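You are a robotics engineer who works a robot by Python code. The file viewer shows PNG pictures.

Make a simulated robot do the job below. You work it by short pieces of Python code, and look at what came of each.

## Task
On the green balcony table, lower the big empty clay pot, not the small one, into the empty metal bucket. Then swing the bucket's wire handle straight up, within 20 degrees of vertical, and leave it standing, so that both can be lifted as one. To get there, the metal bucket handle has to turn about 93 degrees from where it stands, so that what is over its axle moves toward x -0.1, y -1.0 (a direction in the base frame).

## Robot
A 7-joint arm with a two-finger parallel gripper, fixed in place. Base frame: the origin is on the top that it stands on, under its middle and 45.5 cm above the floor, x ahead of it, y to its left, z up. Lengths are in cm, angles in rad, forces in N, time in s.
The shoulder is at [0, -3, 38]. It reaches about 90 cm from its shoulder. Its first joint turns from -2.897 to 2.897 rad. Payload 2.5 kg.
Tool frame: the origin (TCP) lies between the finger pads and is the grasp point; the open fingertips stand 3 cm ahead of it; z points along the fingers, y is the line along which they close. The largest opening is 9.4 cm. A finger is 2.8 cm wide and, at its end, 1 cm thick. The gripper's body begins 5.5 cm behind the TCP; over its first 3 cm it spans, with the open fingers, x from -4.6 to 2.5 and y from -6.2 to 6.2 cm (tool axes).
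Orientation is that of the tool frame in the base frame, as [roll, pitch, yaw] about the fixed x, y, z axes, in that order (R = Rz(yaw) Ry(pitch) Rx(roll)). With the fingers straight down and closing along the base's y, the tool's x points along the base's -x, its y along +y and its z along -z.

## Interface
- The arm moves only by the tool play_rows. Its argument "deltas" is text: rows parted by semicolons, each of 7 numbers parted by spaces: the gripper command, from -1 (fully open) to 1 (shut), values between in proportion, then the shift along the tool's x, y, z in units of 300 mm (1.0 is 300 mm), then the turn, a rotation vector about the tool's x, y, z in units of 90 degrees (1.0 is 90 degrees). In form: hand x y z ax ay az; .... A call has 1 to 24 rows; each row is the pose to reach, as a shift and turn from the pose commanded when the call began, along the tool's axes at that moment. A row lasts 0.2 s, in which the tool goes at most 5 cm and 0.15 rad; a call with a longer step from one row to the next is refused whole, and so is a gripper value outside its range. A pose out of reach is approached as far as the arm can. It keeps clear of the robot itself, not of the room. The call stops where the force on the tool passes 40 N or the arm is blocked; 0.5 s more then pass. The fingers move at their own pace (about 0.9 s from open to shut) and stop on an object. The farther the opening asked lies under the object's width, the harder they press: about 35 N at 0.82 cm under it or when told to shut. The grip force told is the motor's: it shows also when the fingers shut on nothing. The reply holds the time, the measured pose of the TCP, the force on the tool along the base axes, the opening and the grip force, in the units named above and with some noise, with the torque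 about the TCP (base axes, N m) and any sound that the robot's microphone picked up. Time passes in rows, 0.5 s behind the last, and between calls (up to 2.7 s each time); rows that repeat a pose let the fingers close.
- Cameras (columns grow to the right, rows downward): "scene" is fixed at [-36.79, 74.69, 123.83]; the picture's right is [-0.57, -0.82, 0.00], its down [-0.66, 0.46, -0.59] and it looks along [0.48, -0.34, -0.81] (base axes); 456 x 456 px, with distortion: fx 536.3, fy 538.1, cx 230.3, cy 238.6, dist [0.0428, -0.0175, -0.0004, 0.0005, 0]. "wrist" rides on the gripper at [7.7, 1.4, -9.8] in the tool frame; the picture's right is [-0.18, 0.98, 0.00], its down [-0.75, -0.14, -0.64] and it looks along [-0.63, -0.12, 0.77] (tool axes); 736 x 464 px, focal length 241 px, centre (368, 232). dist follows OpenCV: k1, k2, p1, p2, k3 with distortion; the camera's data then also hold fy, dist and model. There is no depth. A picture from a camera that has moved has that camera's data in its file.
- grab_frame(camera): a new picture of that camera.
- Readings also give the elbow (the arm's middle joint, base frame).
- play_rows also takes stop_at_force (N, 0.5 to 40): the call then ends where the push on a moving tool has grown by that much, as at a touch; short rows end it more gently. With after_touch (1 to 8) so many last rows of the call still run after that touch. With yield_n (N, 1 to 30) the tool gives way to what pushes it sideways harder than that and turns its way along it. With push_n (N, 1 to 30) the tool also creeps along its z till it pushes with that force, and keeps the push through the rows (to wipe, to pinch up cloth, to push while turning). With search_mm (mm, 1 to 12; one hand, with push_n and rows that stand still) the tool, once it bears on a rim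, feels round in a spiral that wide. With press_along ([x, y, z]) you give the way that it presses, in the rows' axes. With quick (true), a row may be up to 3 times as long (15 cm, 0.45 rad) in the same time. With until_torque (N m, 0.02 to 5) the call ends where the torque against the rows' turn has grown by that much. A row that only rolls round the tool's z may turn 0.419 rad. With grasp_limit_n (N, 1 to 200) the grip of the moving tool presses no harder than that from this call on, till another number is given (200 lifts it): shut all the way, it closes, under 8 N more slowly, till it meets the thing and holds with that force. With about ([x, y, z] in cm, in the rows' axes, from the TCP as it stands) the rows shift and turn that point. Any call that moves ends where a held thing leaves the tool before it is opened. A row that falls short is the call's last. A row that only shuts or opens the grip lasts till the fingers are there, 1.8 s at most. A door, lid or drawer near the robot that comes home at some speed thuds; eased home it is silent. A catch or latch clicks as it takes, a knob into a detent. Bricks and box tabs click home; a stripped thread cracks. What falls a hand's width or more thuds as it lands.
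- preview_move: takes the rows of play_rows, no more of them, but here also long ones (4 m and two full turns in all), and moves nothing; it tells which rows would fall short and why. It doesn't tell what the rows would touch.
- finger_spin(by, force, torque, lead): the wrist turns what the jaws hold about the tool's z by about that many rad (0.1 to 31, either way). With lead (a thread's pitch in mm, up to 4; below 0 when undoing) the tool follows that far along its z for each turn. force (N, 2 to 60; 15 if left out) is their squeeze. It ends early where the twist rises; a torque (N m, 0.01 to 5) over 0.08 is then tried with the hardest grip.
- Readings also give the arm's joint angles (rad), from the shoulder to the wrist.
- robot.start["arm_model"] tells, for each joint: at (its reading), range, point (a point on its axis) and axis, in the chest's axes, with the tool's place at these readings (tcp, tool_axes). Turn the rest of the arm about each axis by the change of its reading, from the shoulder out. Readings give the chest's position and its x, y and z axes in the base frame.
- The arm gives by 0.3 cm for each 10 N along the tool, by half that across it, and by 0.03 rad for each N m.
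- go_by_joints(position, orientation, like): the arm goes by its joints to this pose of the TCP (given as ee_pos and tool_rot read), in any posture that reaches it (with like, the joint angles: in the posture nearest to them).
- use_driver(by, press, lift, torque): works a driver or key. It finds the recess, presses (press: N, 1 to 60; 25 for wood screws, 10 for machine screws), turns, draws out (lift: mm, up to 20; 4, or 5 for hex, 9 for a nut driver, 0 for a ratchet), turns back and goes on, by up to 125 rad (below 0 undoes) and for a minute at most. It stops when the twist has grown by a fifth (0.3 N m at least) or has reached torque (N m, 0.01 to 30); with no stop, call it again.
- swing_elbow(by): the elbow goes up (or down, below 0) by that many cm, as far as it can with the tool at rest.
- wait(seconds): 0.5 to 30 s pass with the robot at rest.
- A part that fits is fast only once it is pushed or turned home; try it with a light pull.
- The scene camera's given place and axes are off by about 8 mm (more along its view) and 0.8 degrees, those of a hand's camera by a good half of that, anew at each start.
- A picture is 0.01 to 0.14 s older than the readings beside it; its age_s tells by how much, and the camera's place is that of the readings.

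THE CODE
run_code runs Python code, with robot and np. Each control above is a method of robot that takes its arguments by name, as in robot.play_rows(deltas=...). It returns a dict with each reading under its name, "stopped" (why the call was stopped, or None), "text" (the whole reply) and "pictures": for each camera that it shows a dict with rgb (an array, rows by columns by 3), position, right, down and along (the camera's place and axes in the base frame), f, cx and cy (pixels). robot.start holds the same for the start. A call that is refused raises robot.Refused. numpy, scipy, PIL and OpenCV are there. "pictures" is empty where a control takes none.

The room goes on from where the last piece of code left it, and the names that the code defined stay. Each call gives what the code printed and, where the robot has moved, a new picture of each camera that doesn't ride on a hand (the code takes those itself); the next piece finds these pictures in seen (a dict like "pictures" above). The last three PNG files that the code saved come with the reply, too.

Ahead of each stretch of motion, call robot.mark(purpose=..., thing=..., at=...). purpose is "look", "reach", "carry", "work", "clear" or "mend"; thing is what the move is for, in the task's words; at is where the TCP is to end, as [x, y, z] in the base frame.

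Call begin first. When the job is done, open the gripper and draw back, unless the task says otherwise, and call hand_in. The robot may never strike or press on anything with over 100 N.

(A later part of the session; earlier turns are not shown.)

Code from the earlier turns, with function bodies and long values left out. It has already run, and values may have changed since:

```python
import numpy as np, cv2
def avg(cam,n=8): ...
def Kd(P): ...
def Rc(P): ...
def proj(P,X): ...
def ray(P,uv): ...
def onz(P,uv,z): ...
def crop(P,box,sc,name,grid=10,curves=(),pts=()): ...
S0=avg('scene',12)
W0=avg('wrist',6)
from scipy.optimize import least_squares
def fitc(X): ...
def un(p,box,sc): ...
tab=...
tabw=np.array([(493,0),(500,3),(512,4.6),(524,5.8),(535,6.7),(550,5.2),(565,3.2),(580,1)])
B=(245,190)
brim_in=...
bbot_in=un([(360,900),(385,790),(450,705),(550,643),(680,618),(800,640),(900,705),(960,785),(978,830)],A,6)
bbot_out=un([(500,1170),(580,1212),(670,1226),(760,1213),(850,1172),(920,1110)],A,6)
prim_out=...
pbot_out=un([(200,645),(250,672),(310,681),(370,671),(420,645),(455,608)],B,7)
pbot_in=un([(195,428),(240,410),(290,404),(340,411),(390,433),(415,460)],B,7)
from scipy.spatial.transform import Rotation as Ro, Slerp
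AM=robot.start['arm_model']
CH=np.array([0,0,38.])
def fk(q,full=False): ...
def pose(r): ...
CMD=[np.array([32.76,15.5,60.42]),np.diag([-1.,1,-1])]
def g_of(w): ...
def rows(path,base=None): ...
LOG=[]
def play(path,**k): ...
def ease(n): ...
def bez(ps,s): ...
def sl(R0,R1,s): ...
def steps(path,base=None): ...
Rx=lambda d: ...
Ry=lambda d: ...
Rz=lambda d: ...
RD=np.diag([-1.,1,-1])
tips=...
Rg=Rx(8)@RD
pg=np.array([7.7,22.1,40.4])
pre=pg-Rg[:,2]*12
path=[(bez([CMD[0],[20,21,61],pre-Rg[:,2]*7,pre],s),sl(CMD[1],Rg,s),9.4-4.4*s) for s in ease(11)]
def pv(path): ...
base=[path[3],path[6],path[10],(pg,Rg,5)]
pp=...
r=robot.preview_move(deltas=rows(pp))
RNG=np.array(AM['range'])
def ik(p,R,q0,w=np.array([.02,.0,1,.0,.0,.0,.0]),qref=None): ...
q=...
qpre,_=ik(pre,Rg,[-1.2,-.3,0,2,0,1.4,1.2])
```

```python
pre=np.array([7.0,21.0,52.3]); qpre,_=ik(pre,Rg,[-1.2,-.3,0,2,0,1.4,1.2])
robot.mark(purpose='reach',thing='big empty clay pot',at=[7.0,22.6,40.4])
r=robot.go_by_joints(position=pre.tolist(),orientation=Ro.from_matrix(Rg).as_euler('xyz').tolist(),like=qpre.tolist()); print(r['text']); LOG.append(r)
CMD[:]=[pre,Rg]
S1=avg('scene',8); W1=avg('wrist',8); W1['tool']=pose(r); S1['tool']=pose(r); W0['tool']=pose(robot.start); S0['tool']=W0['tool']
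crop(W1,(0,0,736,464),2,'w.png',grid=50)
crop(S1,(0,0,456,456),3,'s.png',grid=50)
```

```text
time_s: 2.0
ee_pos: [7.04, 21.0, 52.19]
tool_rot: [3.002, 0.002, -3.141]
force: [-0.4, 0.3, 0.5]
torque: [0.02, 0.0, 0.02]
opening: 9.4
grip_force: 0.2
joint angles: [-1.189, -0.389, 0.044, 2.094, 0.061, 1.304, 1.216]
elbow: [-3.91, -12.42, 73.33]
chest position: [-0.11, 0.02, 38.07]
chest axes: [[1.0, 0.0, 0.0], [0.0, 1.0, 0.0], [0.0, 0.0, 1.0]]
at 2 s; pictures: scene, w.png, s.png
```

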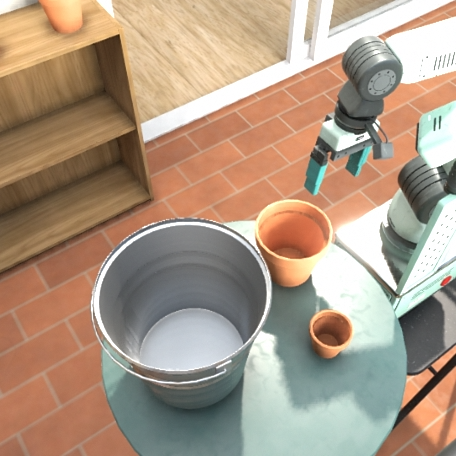

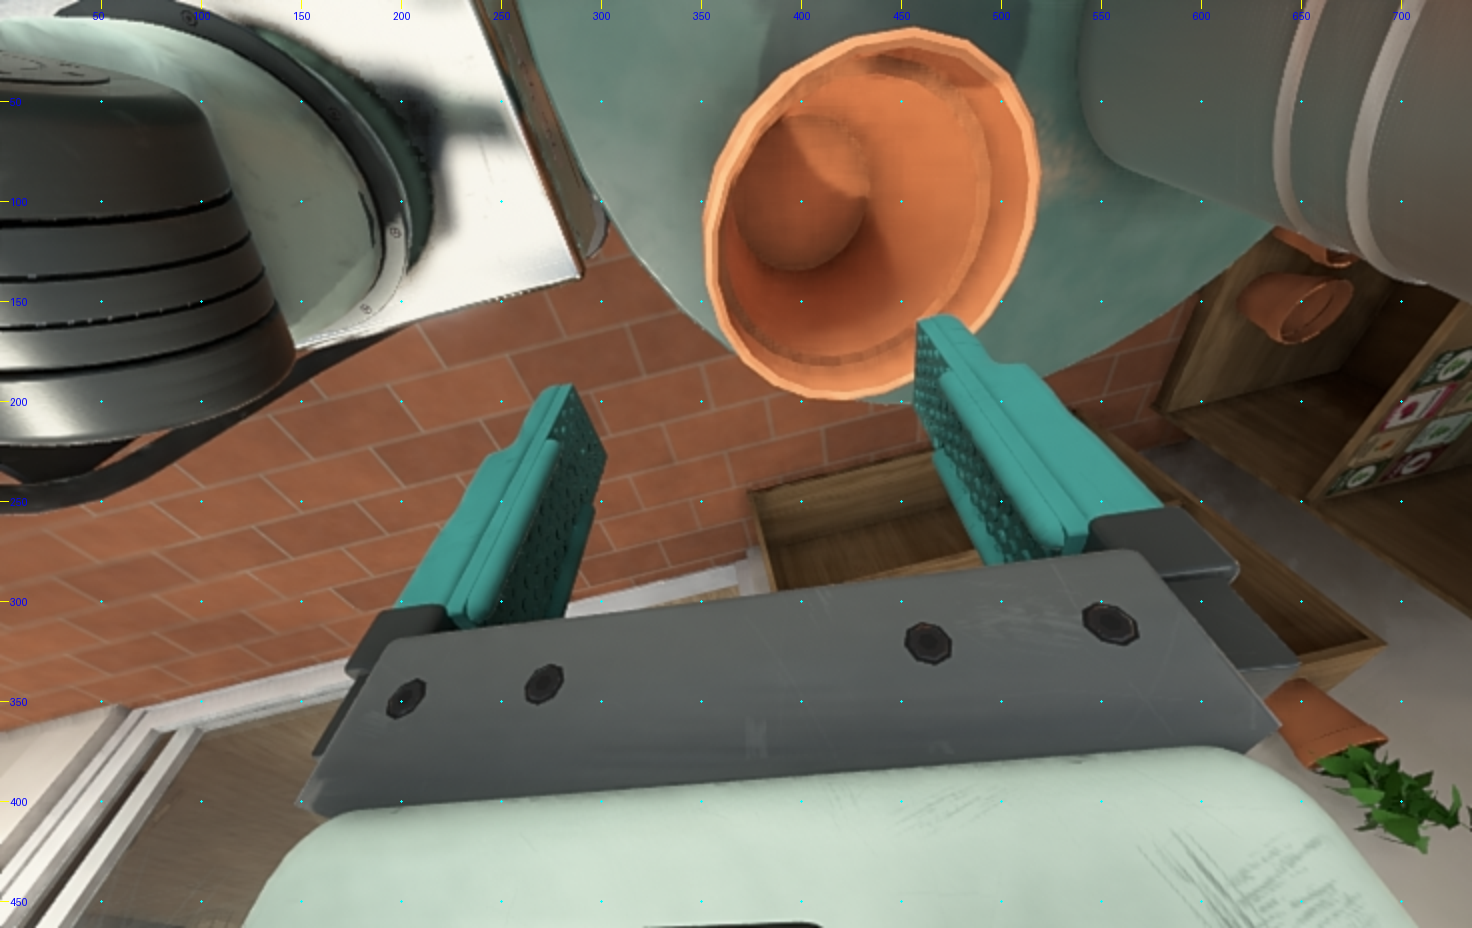

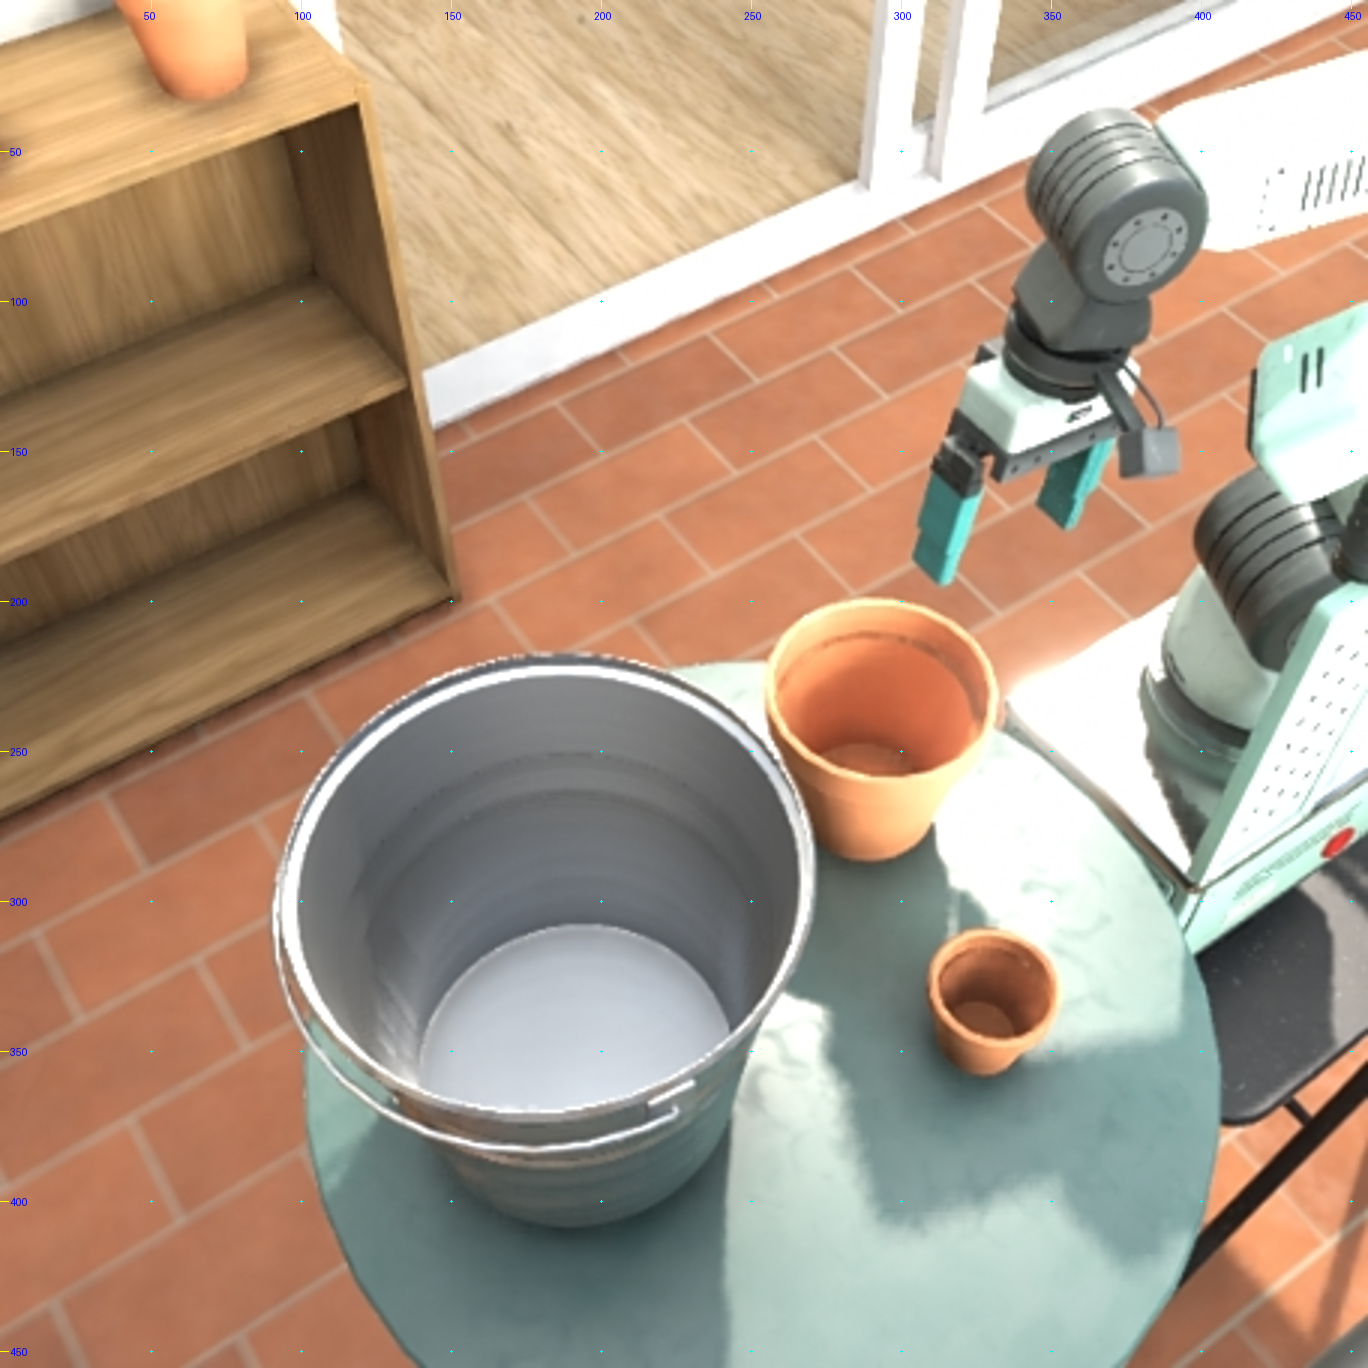

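```python
crop(W1,(230,140,570,320),4,'a.png',grid=10)
crop(S1,(295,105,400,205),12,'b.png',grid=10)
crop(W1,(335,5,535,210),6,'c.png',grid=10)
p,R=W1['tool']; print(R.T@(W1['position']-p),Rc(W1)@R)
p,R=W0['tool']; print(R.T@(W0['position']-p),Rc(W0)@R)
```

```text
[ 7.76   1.321 -9.726] [[-0.184  0.983  0.   ]
 [-0.751 -0.14  -0.645]
 [-0.634 -0.119  0.764]]
[ 7.759  1.449 -9.561] [[-0.184  0.983 -0.002]
 [-0.754 -0.143 -0.641]
 [-0.631 -0.116  0.767]]
at 2 s; pictures: a.png, b.png, c.png
```

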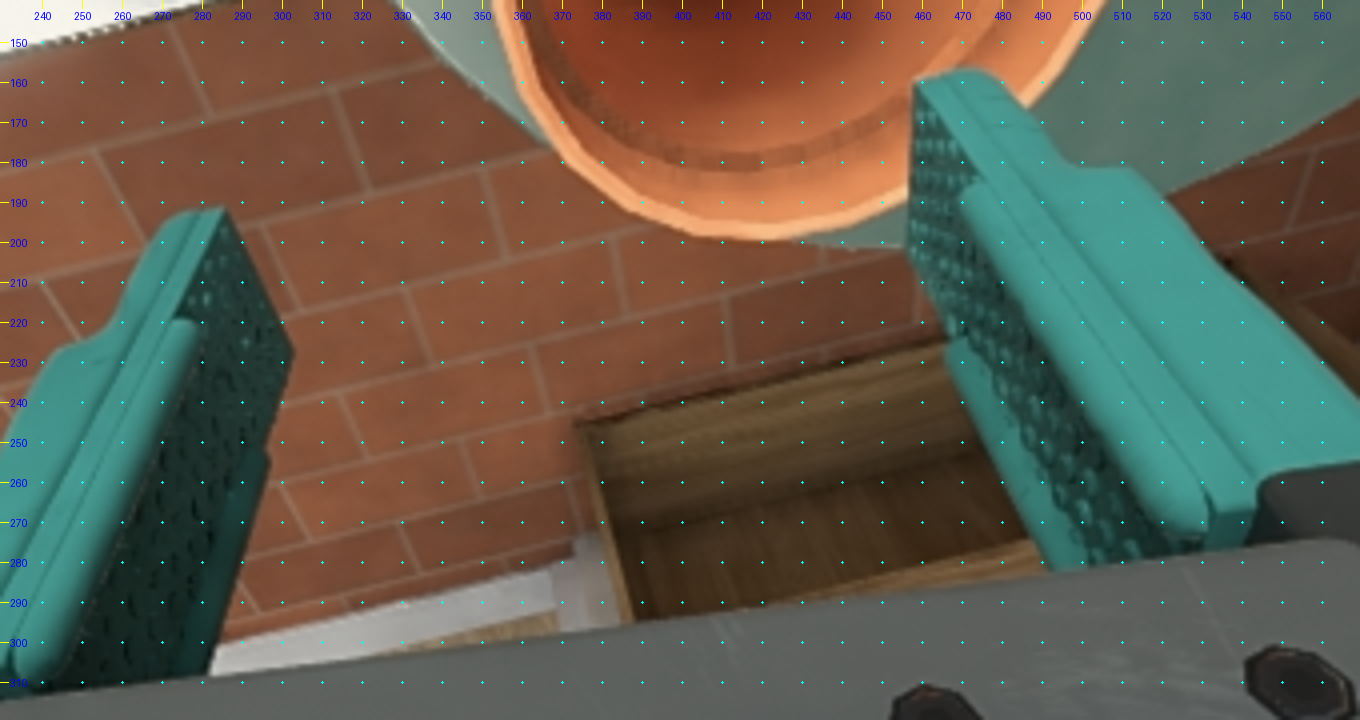

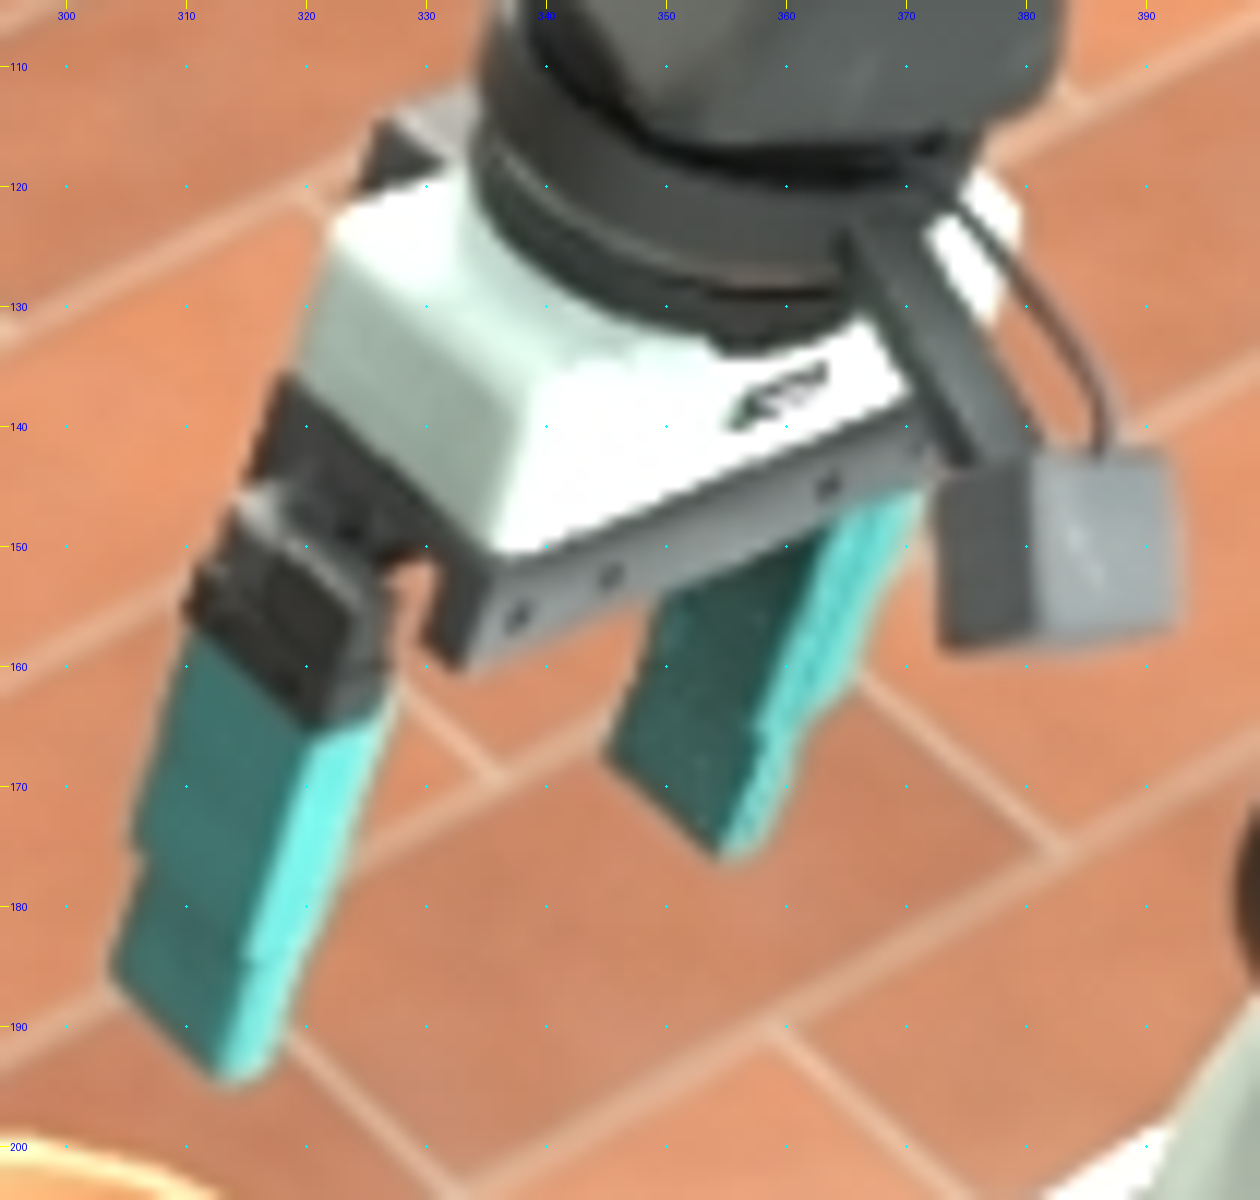

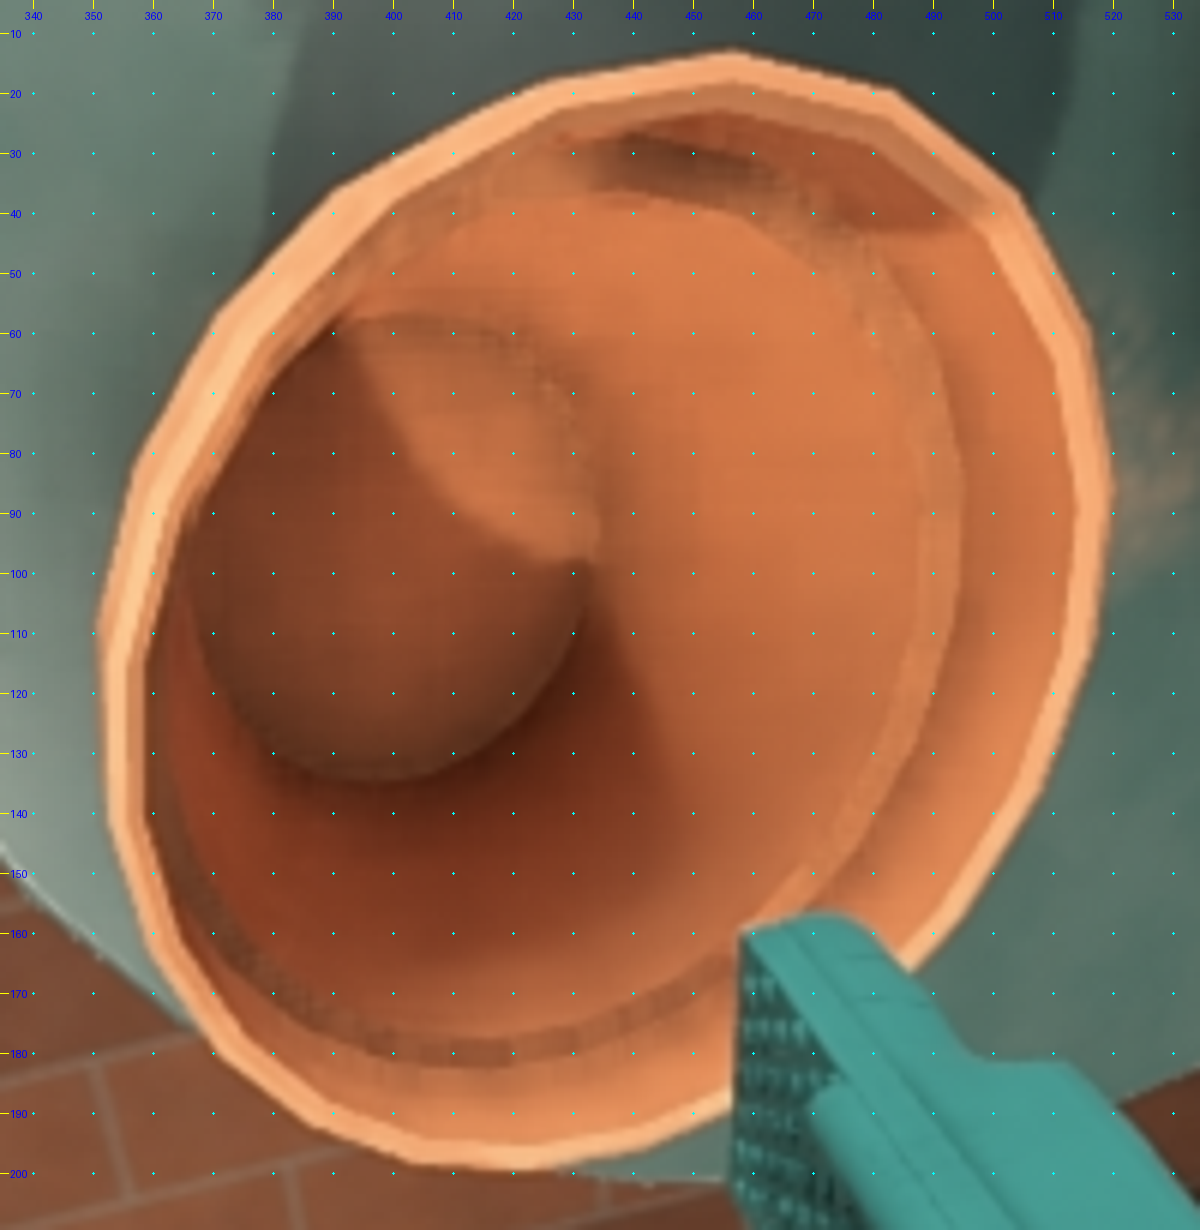

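```python
CT=np.array([7.75,1.37,-9.75]); RT=np.array([[-0.184,0.983,0],[-0.752,-0.141,-0.644],[-0.633,-0.118,0.765]]); u,s_,vt=np.linalg.svd(RT); RT=u@vt
def toolof(W):
    R=Rc(W).T@RT; return W['position']-R@CT,R
for W in (W0,W1): print(W['tool'][0],toolof(W)[0])
V={'S0':S0,'S1':S1,'W0':W0,'W1':W1}
PAR={} # name:(init,sigma)
def addp(n,v,s): PAR[n]=(np.atleast_1d(np.array(v,float)),np.ones(np.size(v))*np.array(s,float))
addp('st',[0,0,0],.6);addp('sr',[0,0,0],.01);addp('wt',[0,0,0],.35);addp('wr',[0,0,0],.006)
addp('tip',[1.4,0,3,1.0],[.1,.15,.1,.1]);addp('scr',[2.5,3.9,2.1,-6.4],1)
addp('tab',[-1.7,45,28.2,29.3],50);addp('pot',[7,29.6],50);addp('prim',[41.4,7.4],50);addp('pbo',[5.1],50);addp('pbi',[.8,4.6],[.5,50])
addp('buc',[1.6,57],50);addp('bin',[52.2,12.8],50);addp('bbi',[.8,9.9],[1,50]);addp('bbo',[9.5],50)
addp('shelf',[100,50],500)
for k in ('0','1'): addp('e'+k,np.zeros(6),[.06]*3+[.002]*3)
def toolc(v,x):
    p,R=V[v]['tool']; e=x['e'+v[1:]]; return p+e[:3],Ro.from_rotvec(e[3:]).as_matrix()@R
def camc(P,x,tool=None):
    Q=dict(P)
    if 'dist' in P:
        R=Rc(P)@Ro.from_rotvec(x['sr']).as_matrix(); Q['position']=P['position']+x['st']
    else:
        p,Rt=tool or P['tool']; R=RT@Ro.from_rotvec(x['wr']).as_matrix()@Rt.T; Q['position']=p+Rt@(CT+x['wt'])
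    Q['right'],Q['down'],Q['along']=R; return Q
def tipf(sx,sy,outer=0,w=9.4): return lambda x:np.array([sx*x['tip'][0],sy*(w/2+x['tip'][1]+outer*x['tip'][3]),x['tip'][2]])
def scrf(i): return lambda x:np.array([x['scr'][0],[x['scr'][1],x['scr'][2],-x['scr'][2],-x['scr'][1]][i],x['scr'][3]])
TP=[('W1',tipf(1,1),(458,159),.7),('W1',tipf(-1,1),(456,203.5),1),('W1',tipf(1,-1),(285.3,191),.7),('W1',tipf(-1,-1),(303,227.5),.7),
('S1',tipf(1,-1),(354.5,176.5),.6),('S1',tipf(-1,-1),(344.5,167.7),.6),('S1',tipf(1,1,1),(312.8,195.2),.8),('S1',tipf(-1,1,1),(303.2,186),.8),
('S0',tipf(1,-1),(298,55.8),.6),('S0',tipf(-1,-1),(290,49.6),.6),('S0',tipf(1,1,1),(255.5,74.7),.8),('S0',tipf(-1,1,1),(248.3,68.3),.8)]
TP+=[('W1',scrf(i),uv,1.5) for i,uv in enumerate([(555,311.5),(464,321),(271.5,341.5),(202.5,348.7)])]
TP+=[('S1',scrf(i),uv,.4) for i,uv in enumerate([(337.7,155.8),(345.4,152.5),(363.4,145)])]+[('S0',scrf(i),uv,.4) for i,uv in enumerate([(269.4,31.2),(277.1,27.9)])]
sh=lambda x:np.r_[x['shelf'],-45.5]
WP=[('S0',sh,(152.5,199.5),1),('W1',sh,(373,245.3),1),('W0',sh,(399,196.5),1)]
C=(335,5)
primW=un([(735,48),(893,91),(1020,190),(1091,330),(1113,490),(1097,645),(1045,790),(962,920),(650,1147),(530,1170),(412,1164),(308,1126),(218,1054),(147,950),(105,815),(97,630),(133,465),(215,315),(335,187),(548,79)],C,6)
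pbiW=un([(400,314),(500,332),(570,400),(600,510),(585,620),(530,705),(460,765),(380,783),(300,768),(240,725),(200,640)],C,6)
tabW=np.r_[un([(515,20),(553,110),(598,200),(650,275),(700,326),(1060,381),(1130,345),(1200,292),(1260,240)],(0,0),2),un([(620,1180),(700,1183)],C,6)]
cf={'tab':lambda x:x['tab'],'prim':lambda x:np.r_[x['pot'],x['prim']],'pbo':lambda x:np.r_[x['pot'],x['tab'][2],x['pbo']],'pbi':lambda x:np.r_[x['pot'],x['tab'][2]+x['pbi'][0],x['pbi'][1]],
'bin':lambda x:np.r_[x['buc'],x['bin']],'bbi':lambda x:np.r_[x['buc'],x['tab'][2]+x['bbi'][0],x['bbi'][1]],'bbo':lambda x:np.r_[x['buc'],x['tab'][2],x['bbo']]}
CP=[('S0','tab',tab,.8),('W0','tab',tabw,1.5),('W1','tab',tabW,1.2),('S0','prim',prim_out,.5),('W1','prim',primW,.7),('S0','pbo',pbot_out,.5),('S0','pbi',pbot_in,.7),('W1','pbi',pbiW,1.5),
('S0','bin',brim_in,.8),('S0','bbi',bbot_in,.8),('S0','bbo',bbot_out,1.),('W1','bbo',un([(1086,10),(1079,60),(1083,110),(1100,148)],(0,0),2),1.5)]
def circ(c,n=180,a0=0,a1=360):
    a=np.radians(np.linspace(a0,a1,n)); return np.c_[c[0]+c[3]*np.cos(a),c[1]+c[3]*np.sin(a),np.full(n,c[2])]
def cres(Q,c,uv):
    X=onz(Q,uv,c[2]); a=np.arctan2(X[:,1]-c[1],X[:,0]-c[0])
    f=lambda a:proj(Q,np.c_[c[0]+c[3]*np.cos(a),c[1]+c[3]*np.sin(a),np.full(len(a),c[2])])
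    p=f(a); t=f(a+1e-3)-p; t/=np.linalg.norm(t,axis=1)[:,None]; d=uv-p
    return d[:,0]*t[:,1]-d[:,1]*t[:,0]
EXTRA=[]
def bundle(verbose=True):
    names=list(PAR); v0=np.concatenate([PAR[n][0] for n in names]); sg=np.concatenate([PAR[n][1] for n in names]); idx=np.cumsum([0]+[len(PAR[n][0]) for n in names])
    unp=lambda v:{n:v[idx[i]:idx[i+1]] for i,n in enumerate(names)}
    def parts(v):
        x=unp(v); T={k:toolc(k,x) for k in V}; Q={k:camc(V[k],x,T[k]) for k in V}; o=[('prior',(v-v0)/sg)]
        for k,f,uv,s in TP: o.append(('tp'+k,(proj(Q[k],T[k][0]+T[k][1]@f(x))[0]-uv)/s))
        for k,f,uv,s in WP: o.append(('wp'+k,(proj(Q[k],f(x))[0]-uv)/s))
        for k,c,uv,s in CP: o.append((c+k,cres(Q[k],cf[c](x),uv)/s))
        for n,f in EXTRA: o.append((n,f(x,Q,T)))
        return o
    s=least_squares(lambda v:np.concatenate([b for a,b in parts(v)]),v0,x_scale=np.minimum(sg,1),loss='soft_l1',f_scale=2)
    sd=unp(np.sqrt(np.diag(np.linalg.inv(s.jac.T@s.jac)))); x=unp(s.x)
    if verbose:
        for n in names: print(n,x[n],'+-',sd[n])
        print([(a,round(float(np.sqrt(np.mean(b**2))),1)) for a,b in parts(s.x)])
    return x
X=bundle()
```

```text
[32.77 15.45 60.46] [32.733 15.555 60.245]
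[ 7.04 21.   52.19] [ 7.042 20.948 52.169]
st [-1.038  1.105  0.191] +- [0.33  0.344 0.348]
sr [ 0.003 -0.003  0.001] +- [0.002 0.003 0.003]
wt [-0.452 -0.28   0.735] +- [0.08  0.036 0.14 ]
wr [ 0.006 -0.002 -0.009] +- [0.002 0.003 0.003]
tip [1.362 0.051 2.946 1.015] +- [0.025 0.045 0.102 0.086]
scr [ 2.32   3.939  2.165 -6.352] +- [0.07  0.051 0.034 0.132]
tab [-2.094 45.036 25.735 30.079] +- [0.161 0.144 0.219 0.109]
pot [ 7.519 28.669] +- [0.098 0.081]
prim [39.397  7.659] +- [0.166 0.034]
pbo [5.195] +- [0.092]
pbi [0.784 4.58 ] +- [0.215 0.075]
buc [ 1.842 57.022] +- [0.171 0.162]
bin [50.772 13.058] +- [0.268 0.063]
bbi [ 0.956 10.157] +- [0.437 0.15 ]
bbo [10.293] +- [0.102]
shelf [97.834 20.039] +- [0.561 0.438]
e0 [-0.008  0.04  -0.025 -0.     0.001 -0.   ] +- [0.058 0.061 0.058 0.002 0.002 0.002]
e1 [ 0.016 -0.05   0.022 -0.001 -0.001 -0.001] +- [0.058 0.062 0.058 0.002 0.002 0.002]
[('prior', 0.6), ('tpW1', 0.3), ('tpW1', 0.6), ('tpW1', 0.4), ('tpW1', 0.1), ('tpS1', 0.5), ('tpS1', 0.1), ('tpS1', 0.1), ('tpS1', 0.2), ('tpS0', 0.4), ('tpS0', 0.5), ('tpS0', 0.6), ('tpS0', 0.5), ('tpW1', 0.3), ('tpW1', 0.2), ('tpW1', 0.4), ('tpW1', 0.4), ('tpS1', 0.4), ('tpS1', 0.6), ('tpS1', 0.4), ('tpS0', 0.3), ('tpS0', 0.4), ('wpS0', 0.3), ('wpW1', 0.1), ('wpW0', 0.4), ('tabS0', 0.7), ('tabW0', 0.4), ('tabW1', 1.5), ('primS0', 0.5), ('primW1', 1.5), ('pboS0', 0.4), ('pbiS0', 0.7), ('pbiW1', 0.3), ('binS0', 0.6), ('bbiS0', 0.5), ('bboS0', 1.1), ('bboW1', 0.0)]
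at 2 s; pictures: none, as the robot has not moved
```

```python
Q=camc(W1,X,toolc('W1',X)); QS=camc(S0,X)
def zr(Q,c,uv,z0=38,r0=7):
    s=least_squares(lambda v:cres(Q,np.r_[c,v],uv),[z0,r0]); return s.x,np.std(s.fun)
print(zr(Q,X['pot'],un([(733,82),(880,120),(988,232),(1052,360),(1077,510),(1064,655),(1015,795),(935,918),(640,1120),(527,1142),(415,1135),(320,1100),(240,1030),(178,935)],C,6)))
print(zr(Q,X['pot'],un([(965,490),(950,640),(905,765),(835,885),(640,1035),(470,1068),(330,1036),(945,370),(890,262),(790,175),(660,135)],C,6)))
print(zr(Q,X['pot'],un([(920,490),(908,640),(868,755),(800,870),(630,1008),(470,1038),(340,1008),(900,385),(850,300),(750,222),(640,192)],C,6)))
print(zr(QS,X['pot'],un([(215,173),(300,150),(400,165),(490,212),(540,290),(110,255)],B,7)))
print(zr(QS,X['pot'],un([(180,495),(230,527),(290,546),(130,445)],B,7)))
Qs1=camc(S1,X); p,R=toolc('S1',X)
# camera housing corners: rays in the tool frame
for uv in [(372.5,144.5),(373,159),(381,158.5),(392.5,157),(392,142),(380.5,142.5)]:
    d=R.T@ray(Qs1,uv)[0]; o=R.T@(Qs1['position']-p); print(uv,[o+d*(z-o[2])/d[2] for z in (-9,-10.5,-12)])
```

```text
(array([39.209,  7.267]), np.float64(1.1589111198724895))
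(array([36.847,  6.94 ]), np.float64(0.5156401570685399))
(array([36.626,  6.36 ]), np.float64(0.48801727391252103))
(array([36.346,  6.746]), np.float64(0.8881068599359089))
(array([35.212,  6.641]), np.float64(0.12143364920928246))
(372.5, 144.5) [array([ 4.932, -0.647, -9.   ]), array([  6.024,   1.136, -10.5  ]), array([  7.116,   2.919, -12.   ])]
(373, 159) [array([ 7.619,  1.921, -9.   ]), array([  8.637,   3.634, -10.5  ]), array([  9.656,   5.346, -12.   ])]
(381, 158.5) [array([ 8.165,  0.615, -9.   ]), array([  9.168,   2.364, -10.5  ]), array([ 10.172,   4.112, -12.   ])]
(392.5, 157) [array([ 8.818, -1.421, -9.   ]), array([  9.804,   0.384, -10.5  ]), array([ 10.789,   2.188, -12.   ])]
(392, 142) [array([ 6.044, -4.206, -9.   ]), array([  7.106,  -2.325, -10.5  ]), array([  8.167,  -0.444, -12.   ])]
(380.5, 142.5) [array([ 5.202, -2.284, -9.   ]), array([  6.287,  -0.456, -10.5  ]), array([  7.371,   1.372, -12.   ])]
at 2 s; pictures: none, as the robot has not moved
```

```python
pg=np.array([7.52,21.15,40.1])
robot.mark(purpose='reach',thing='big empty clay pot',at=pg.tolist())
p0=CMD[0].copy()
r=play([(bez([p0,pg-Rg[:,2]*5,pg],s),Rg,9.4-6.4*s) for s in ease(7)])
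def snap(n,r,k=8):
    S=avg('scene',k); W=avg('wrist',k); p1,R1=pose(r); p2,R2=toolof(W)
    S['tool']=W['tool']=((p1+p2)/2,sl(R1,R2,.5)); V['S'+n]=S; V['W'+n]=W; addp('e'+n,np.zeros(6),[.05]*3+[.0015]*3); X['e'+n]=np.zeros(6)
    return S,W
S2,W2=snap('2',r)
cv=[(circ(cf['prim'](X)),(255,0,0)),(circ(np.r_[X['pot'],36.85,6.94]),(0,0,255)),(circ(np.r_[X['pot'],36.63,6.36]),(0,0,255)),(circ(cf['tab'](X),400),(255,0,0))]
crop(camc(W2,X),(250,0,736,330),3,'w.png',grid=20,curves=cv)
crop(camc(S2,X),(245,130,395,300),7,'s.png',grid=10,curves=cv[:1])
```

```text
time_s: 3.7
ee_pos: [7.39, 21.26, 40.1]
tool_rot: [3.005, 0.001, -3.141]
force: [0.1, 0.2, -0.1]
torque: [-0.02, 0.0, -0.03]
opening: 3.03
grip_force: 0.0
joint angles: [-1.155, -0.291, 0.065, 2.409, 0.082, 0.897, 1.171]
elbow: [-3.05, -9.35, 74.06]
joints allow a turn about the tool's z of: [0.524, -5.236]
chest position: [-0.11, 0.02, 38.07]
chest axes: [[1.0, 0.0, 0.0], [0.0, 1.0, 0.0], [0.0, 0.0, 1.0]]
STOP None err [-0.13  0.11  0.  ] [-0.174 -0.057  0.034]
at 4 s; pictures: scene, w.png, s.png
```

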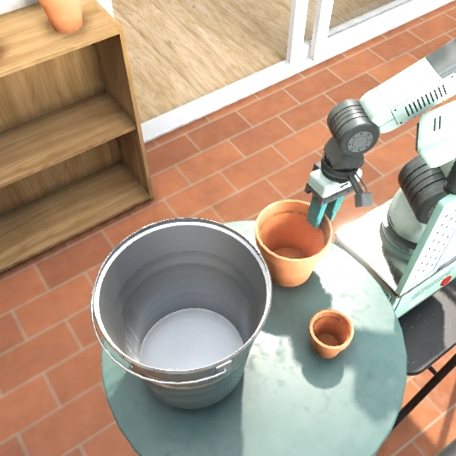

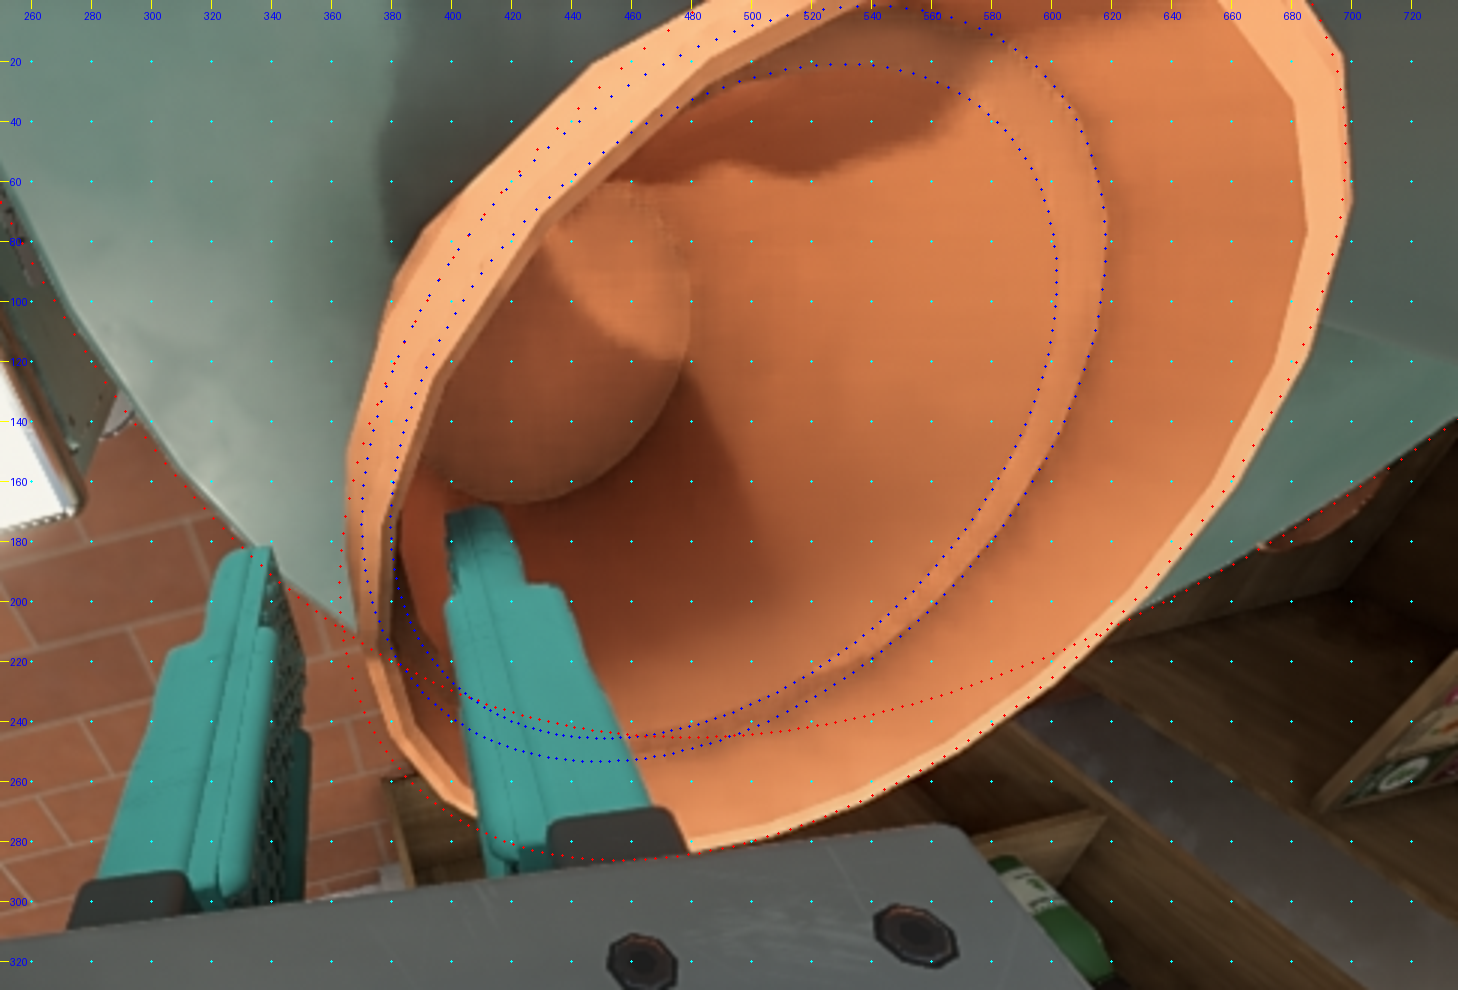

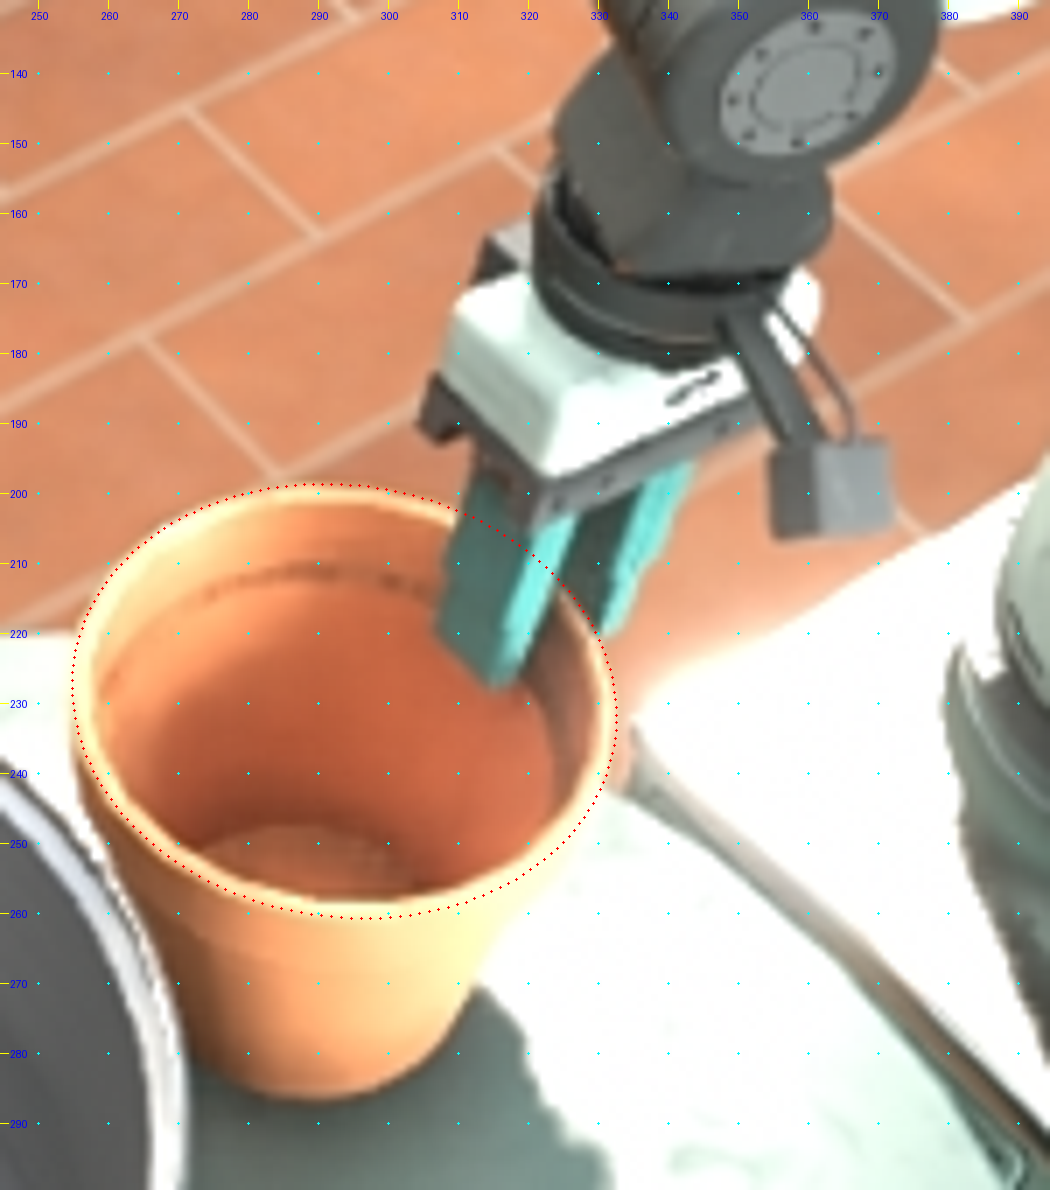

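```python
D=(250,0)
prim2=un([(1344,57),(1352,203),(1312,352),(1238,488),(1150,594),(1055,680),(960,748),(865,798),(770,833),(443,802),(395,743),(367,660),(593,63),(700,3)],D,3)
pin2=un([(1294,100),(1308,230),(1274,364),(1208,487),(1128,586),(1040,668),(950,734),(860,783),(768,818),(460,790),(412,735),(381,655),(384,527),(428,375),(545,213),(705,60)],D,3)
pin1=un([(733,82),(880,120),(988,232),(1052,360),(1077,510),(1064,655),(1015,795),(935,918),(640,1120),(527,1142),(415,1135),(320,1100),(240,1030),(178,935),(555,109),(395,205),(265,345),(168,505),(128,660),(128,815)],C,6)
addp('pin',[39.3,7.2],50); cf['pin']=lambda x:np.r_[x['pot'],x['pin']]
CP+=[('W2','prim',prim2,2.5),('W2','pin',pin2,2),('W1','pin',pin1,1.2),('W2','tab',un([(10,190),(72,310),(128,392),(180,468),(235,535),(330,620),(1180,596),(1300,520),(1440,428)],D,3),1.2),
('W2','pbi',un([(430,465),(480,495),(540,502),(600,480),(650,435),(680,370),(690,300)],D,3),1.5)]
TP+=[('W2',tipf(1,1,0,3.0),tuple(un((444,513),D,3)),.8),('W2',tipf(1,-1,0,3.0),tuple(un((271,546),D,3)),.8),
('S2',scrf(0),(324.3,201.3),.5),('S2',scrf(1),(331,198.2),.5),('S2',scrf(2),(347.7,190.6),.5),('S2',tipf(1,1,1,3.),(315,228.2),.8),('S2',tipf(-1,1,1,3.),(306.5,219.7),.8)]
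X=bundle()
p,R=toolc('2'.join(['W','']),X); Q=camc(W2,X,(p,R))
print((onz(Q,pin2[-7:],X['pin'][0])-p)@R); print((onz(Q,prim2[-5:],X['prim'][0])-p)@R)
```

```text
st [-1.007  1.2    0.393] +- [0.306 0.302 0.295]
sr [ 0.001 -0.003  0.003] +- [0.002 0.003 0.003]
wt [-0.429 -0.283  0.687] +- [0.062 0.034 0.127]
wr [ 0.007 -0.002 -0.01 ] +- [0.002 0.003 0.003]
tip [1.359 0.078 2.949 0.975] +- [0.023 0.03  0.101 0.079]
scr [ 2.351  3.936  2.165 -6.396] +- [0.06  0.044 0.029 0.122]
tab [-2.108 45.221 25.679 30.099] +- [0.128 0.106 0.185 0.088]
pot [ 7.471 28.778] +- [0.074 0.059]
prim [39.422  7.665] +- [0.139 0.027]
pbo [5.156] +- [0.08]
pbi [0.941 4.558] +- [0.178 0.067]
buc [ 1.833 57.177] +- [0.148 0.125]
bin [50.927 13.056] +- [0.247 0.056]
bbi [ 1.112 10.16 ] +- [0.423 0.145]
bbo [10.245] +- [0.089]
shelf [97.766 20.158] +- [0.515 0.426]
e0 [ 0.001  0.053 -0.028 -0.     0.001 -0.001] +- [0.056 0.063 0.058 0.002 0.002 0.002]
e1 [ 0.014  0.02   0.013  0.    -0.    -0.001] +- [0.044 0.046 0.045 0.002 0.002 0.002]
e2 [-0.005 -0.063  0.007 -0.    -0.     0.   ] +- [0.041 0.047 0.044 0.001 0.001 0.001]
pin [39.327  7.229] +- [0.14  0.033]
[('prior', 0.6), ('tpW1', 0.5), ('tpW1', 0.8), ('tpW1', 0.2), ('tpW1', 0.1), ('tpS1', 0.6), ('tpS1', 0.2), ('tpS1', 0.1), ('tpS1', 0.1), ('tpS0', 0.3), ('tpS0', 0.5), ('tpS0', 0.7), ('tpS0', 0.4), ('tpW1', 0.2), ('tpW1', 0.2), ('tpW1', 0.4), ('tpW1', 0.4), ('tpS1', 0.2), ('tpS1', 0.5), ('tpS1', 0.4), ('tpS0', 0.4), ('tpS0', 0.4), ('tpW2', 0.3), ('tpW2', 0.6), ('tpS2', 0.2), ('tpS2', 0.2), ('tpS2', 0.6), ('tpS2', 0.4), ('tpS2', 0.5), ('wpS0', 0.3), ('wpW1', 0.0), ('wpW0', 0.4), ('tabS0', 0.7), ('tabW0', 0.4), ('tabW1', 1.5), ('primS0', 0.6), ('primW1', 1.5), ('pboS0', 0.4), ('pbiS0', 0.8), ('pbiW1', 0.3), ('binS0', 0.6), ('bbiS0', 0.5), ('bboS0',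 1.1), ('bboW1', 0.1), ('primW2', 1.1), ('pinW2', 0.5), ('pinW1', 0.8), ('tabW2', 1.0), ('pbiW2', 0.6)]
[[-3.671  1.127  0.91 ]
 [-1.89   0.404  0.811]
 [ 0.072  0.159  0.778]
 [ 2.354  0.604  0.838]
 [ 4.326  1.534  0.964]
 [ 5.8    3.142  1.183]
 [ 6.838  4.945  1.429]]
[[-3.794  0.754  0.764]
 [-1.896  0.076  0.671]
 [ 0.11  -0.077  0.65 ]
 [ 7.057  3.677  1.16 ]
 [ 7.316  4.803  1.314]]
at 4 s; pictures: none, as the robot has not moved
```

```python
r=play([(pg,Rg,0)])
robot.mark(purpose='carry',thing='big empty clay pot',at=[2.2,52.0,41.2])
if 0.1<r['opening']<1.6:
    p1=np.array([7.4,21.8,52.])
    r=play([(bez([pg,pg+[0,0,6],p1],s),Rg,0) for s in ease(7)])
    S3,W3=snap('3',r)
    d=S3['tool'][0]-S2['tool'][0]
    cv=[(circ(cf['prim'](X))+d,(255,0,0)),(circ(cf['pbo'](X))+d,(0,0,255))]
    crop(camc(W3,X),(250,0,736,330),3,'w.png',grid=20,curves=cv)
    crop(camc(S3,X),(245,100,405,300),6,'s.png',grid=10,curves=cv)
```

```text
time_s: 5.1
ee_pos: [7.4, 21.24, 40.07]
tool_rot: [3.015, -0.001, 3.139]
force: [0.2, -0.1, -0.5]
mean force: [-0.11, 0.25, 0.07]
torque: [-0.28, -0.01, 0.01]
opening: 1.06
grip_force: 35.4
joint angles: [-1.155, -0.286, 0.066, 2.405, 0.079, 0.904, 1.175]
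elbow: [-2.88, -9.02, 74.22]
joints allow a turn about the tool's z of: [0.698, -5.236]
chest position: [-0.11, 0.02, 38.07]
chest axes: [[1.0, 0.0, 0.0], [0.0, 1.0, 0.0], [0.0, 0.0, 1.0]]
STOP None err [-0.12  0.09 -0.03] [-0.747  0.058 -0.148]
time_s: 7.1
ee_pos: [7.48, 21.73, 52.21]
tool_rot: [3.013, 0.001, 3.141]
force: [0.0, 0.5, -3.9]
torque: [-0.31, -0.02, 0.04]
opening: 1.06
grip_force: 35.7
joint angles: [-1.166, -0.36, 0.056, 2.077, 0.068, 1.302, 1.204]
elbow: [-3.94, -11.49, 73.66]
joints allow a turn about the tool's z of: [2.269, -5.061]
chest position: [-0.11, 0.02, 38.07]
chest axes: [[1.0, 0.0, 0.0], [0.0, 1.0, 0.0], [0.0, 0.0, 1.0]]
STOP None err [ 0.08 -0.07  0.21] [-0.632 -0.057 -0.034]
at 7 s; pictures: scene, w.png, s.png
```

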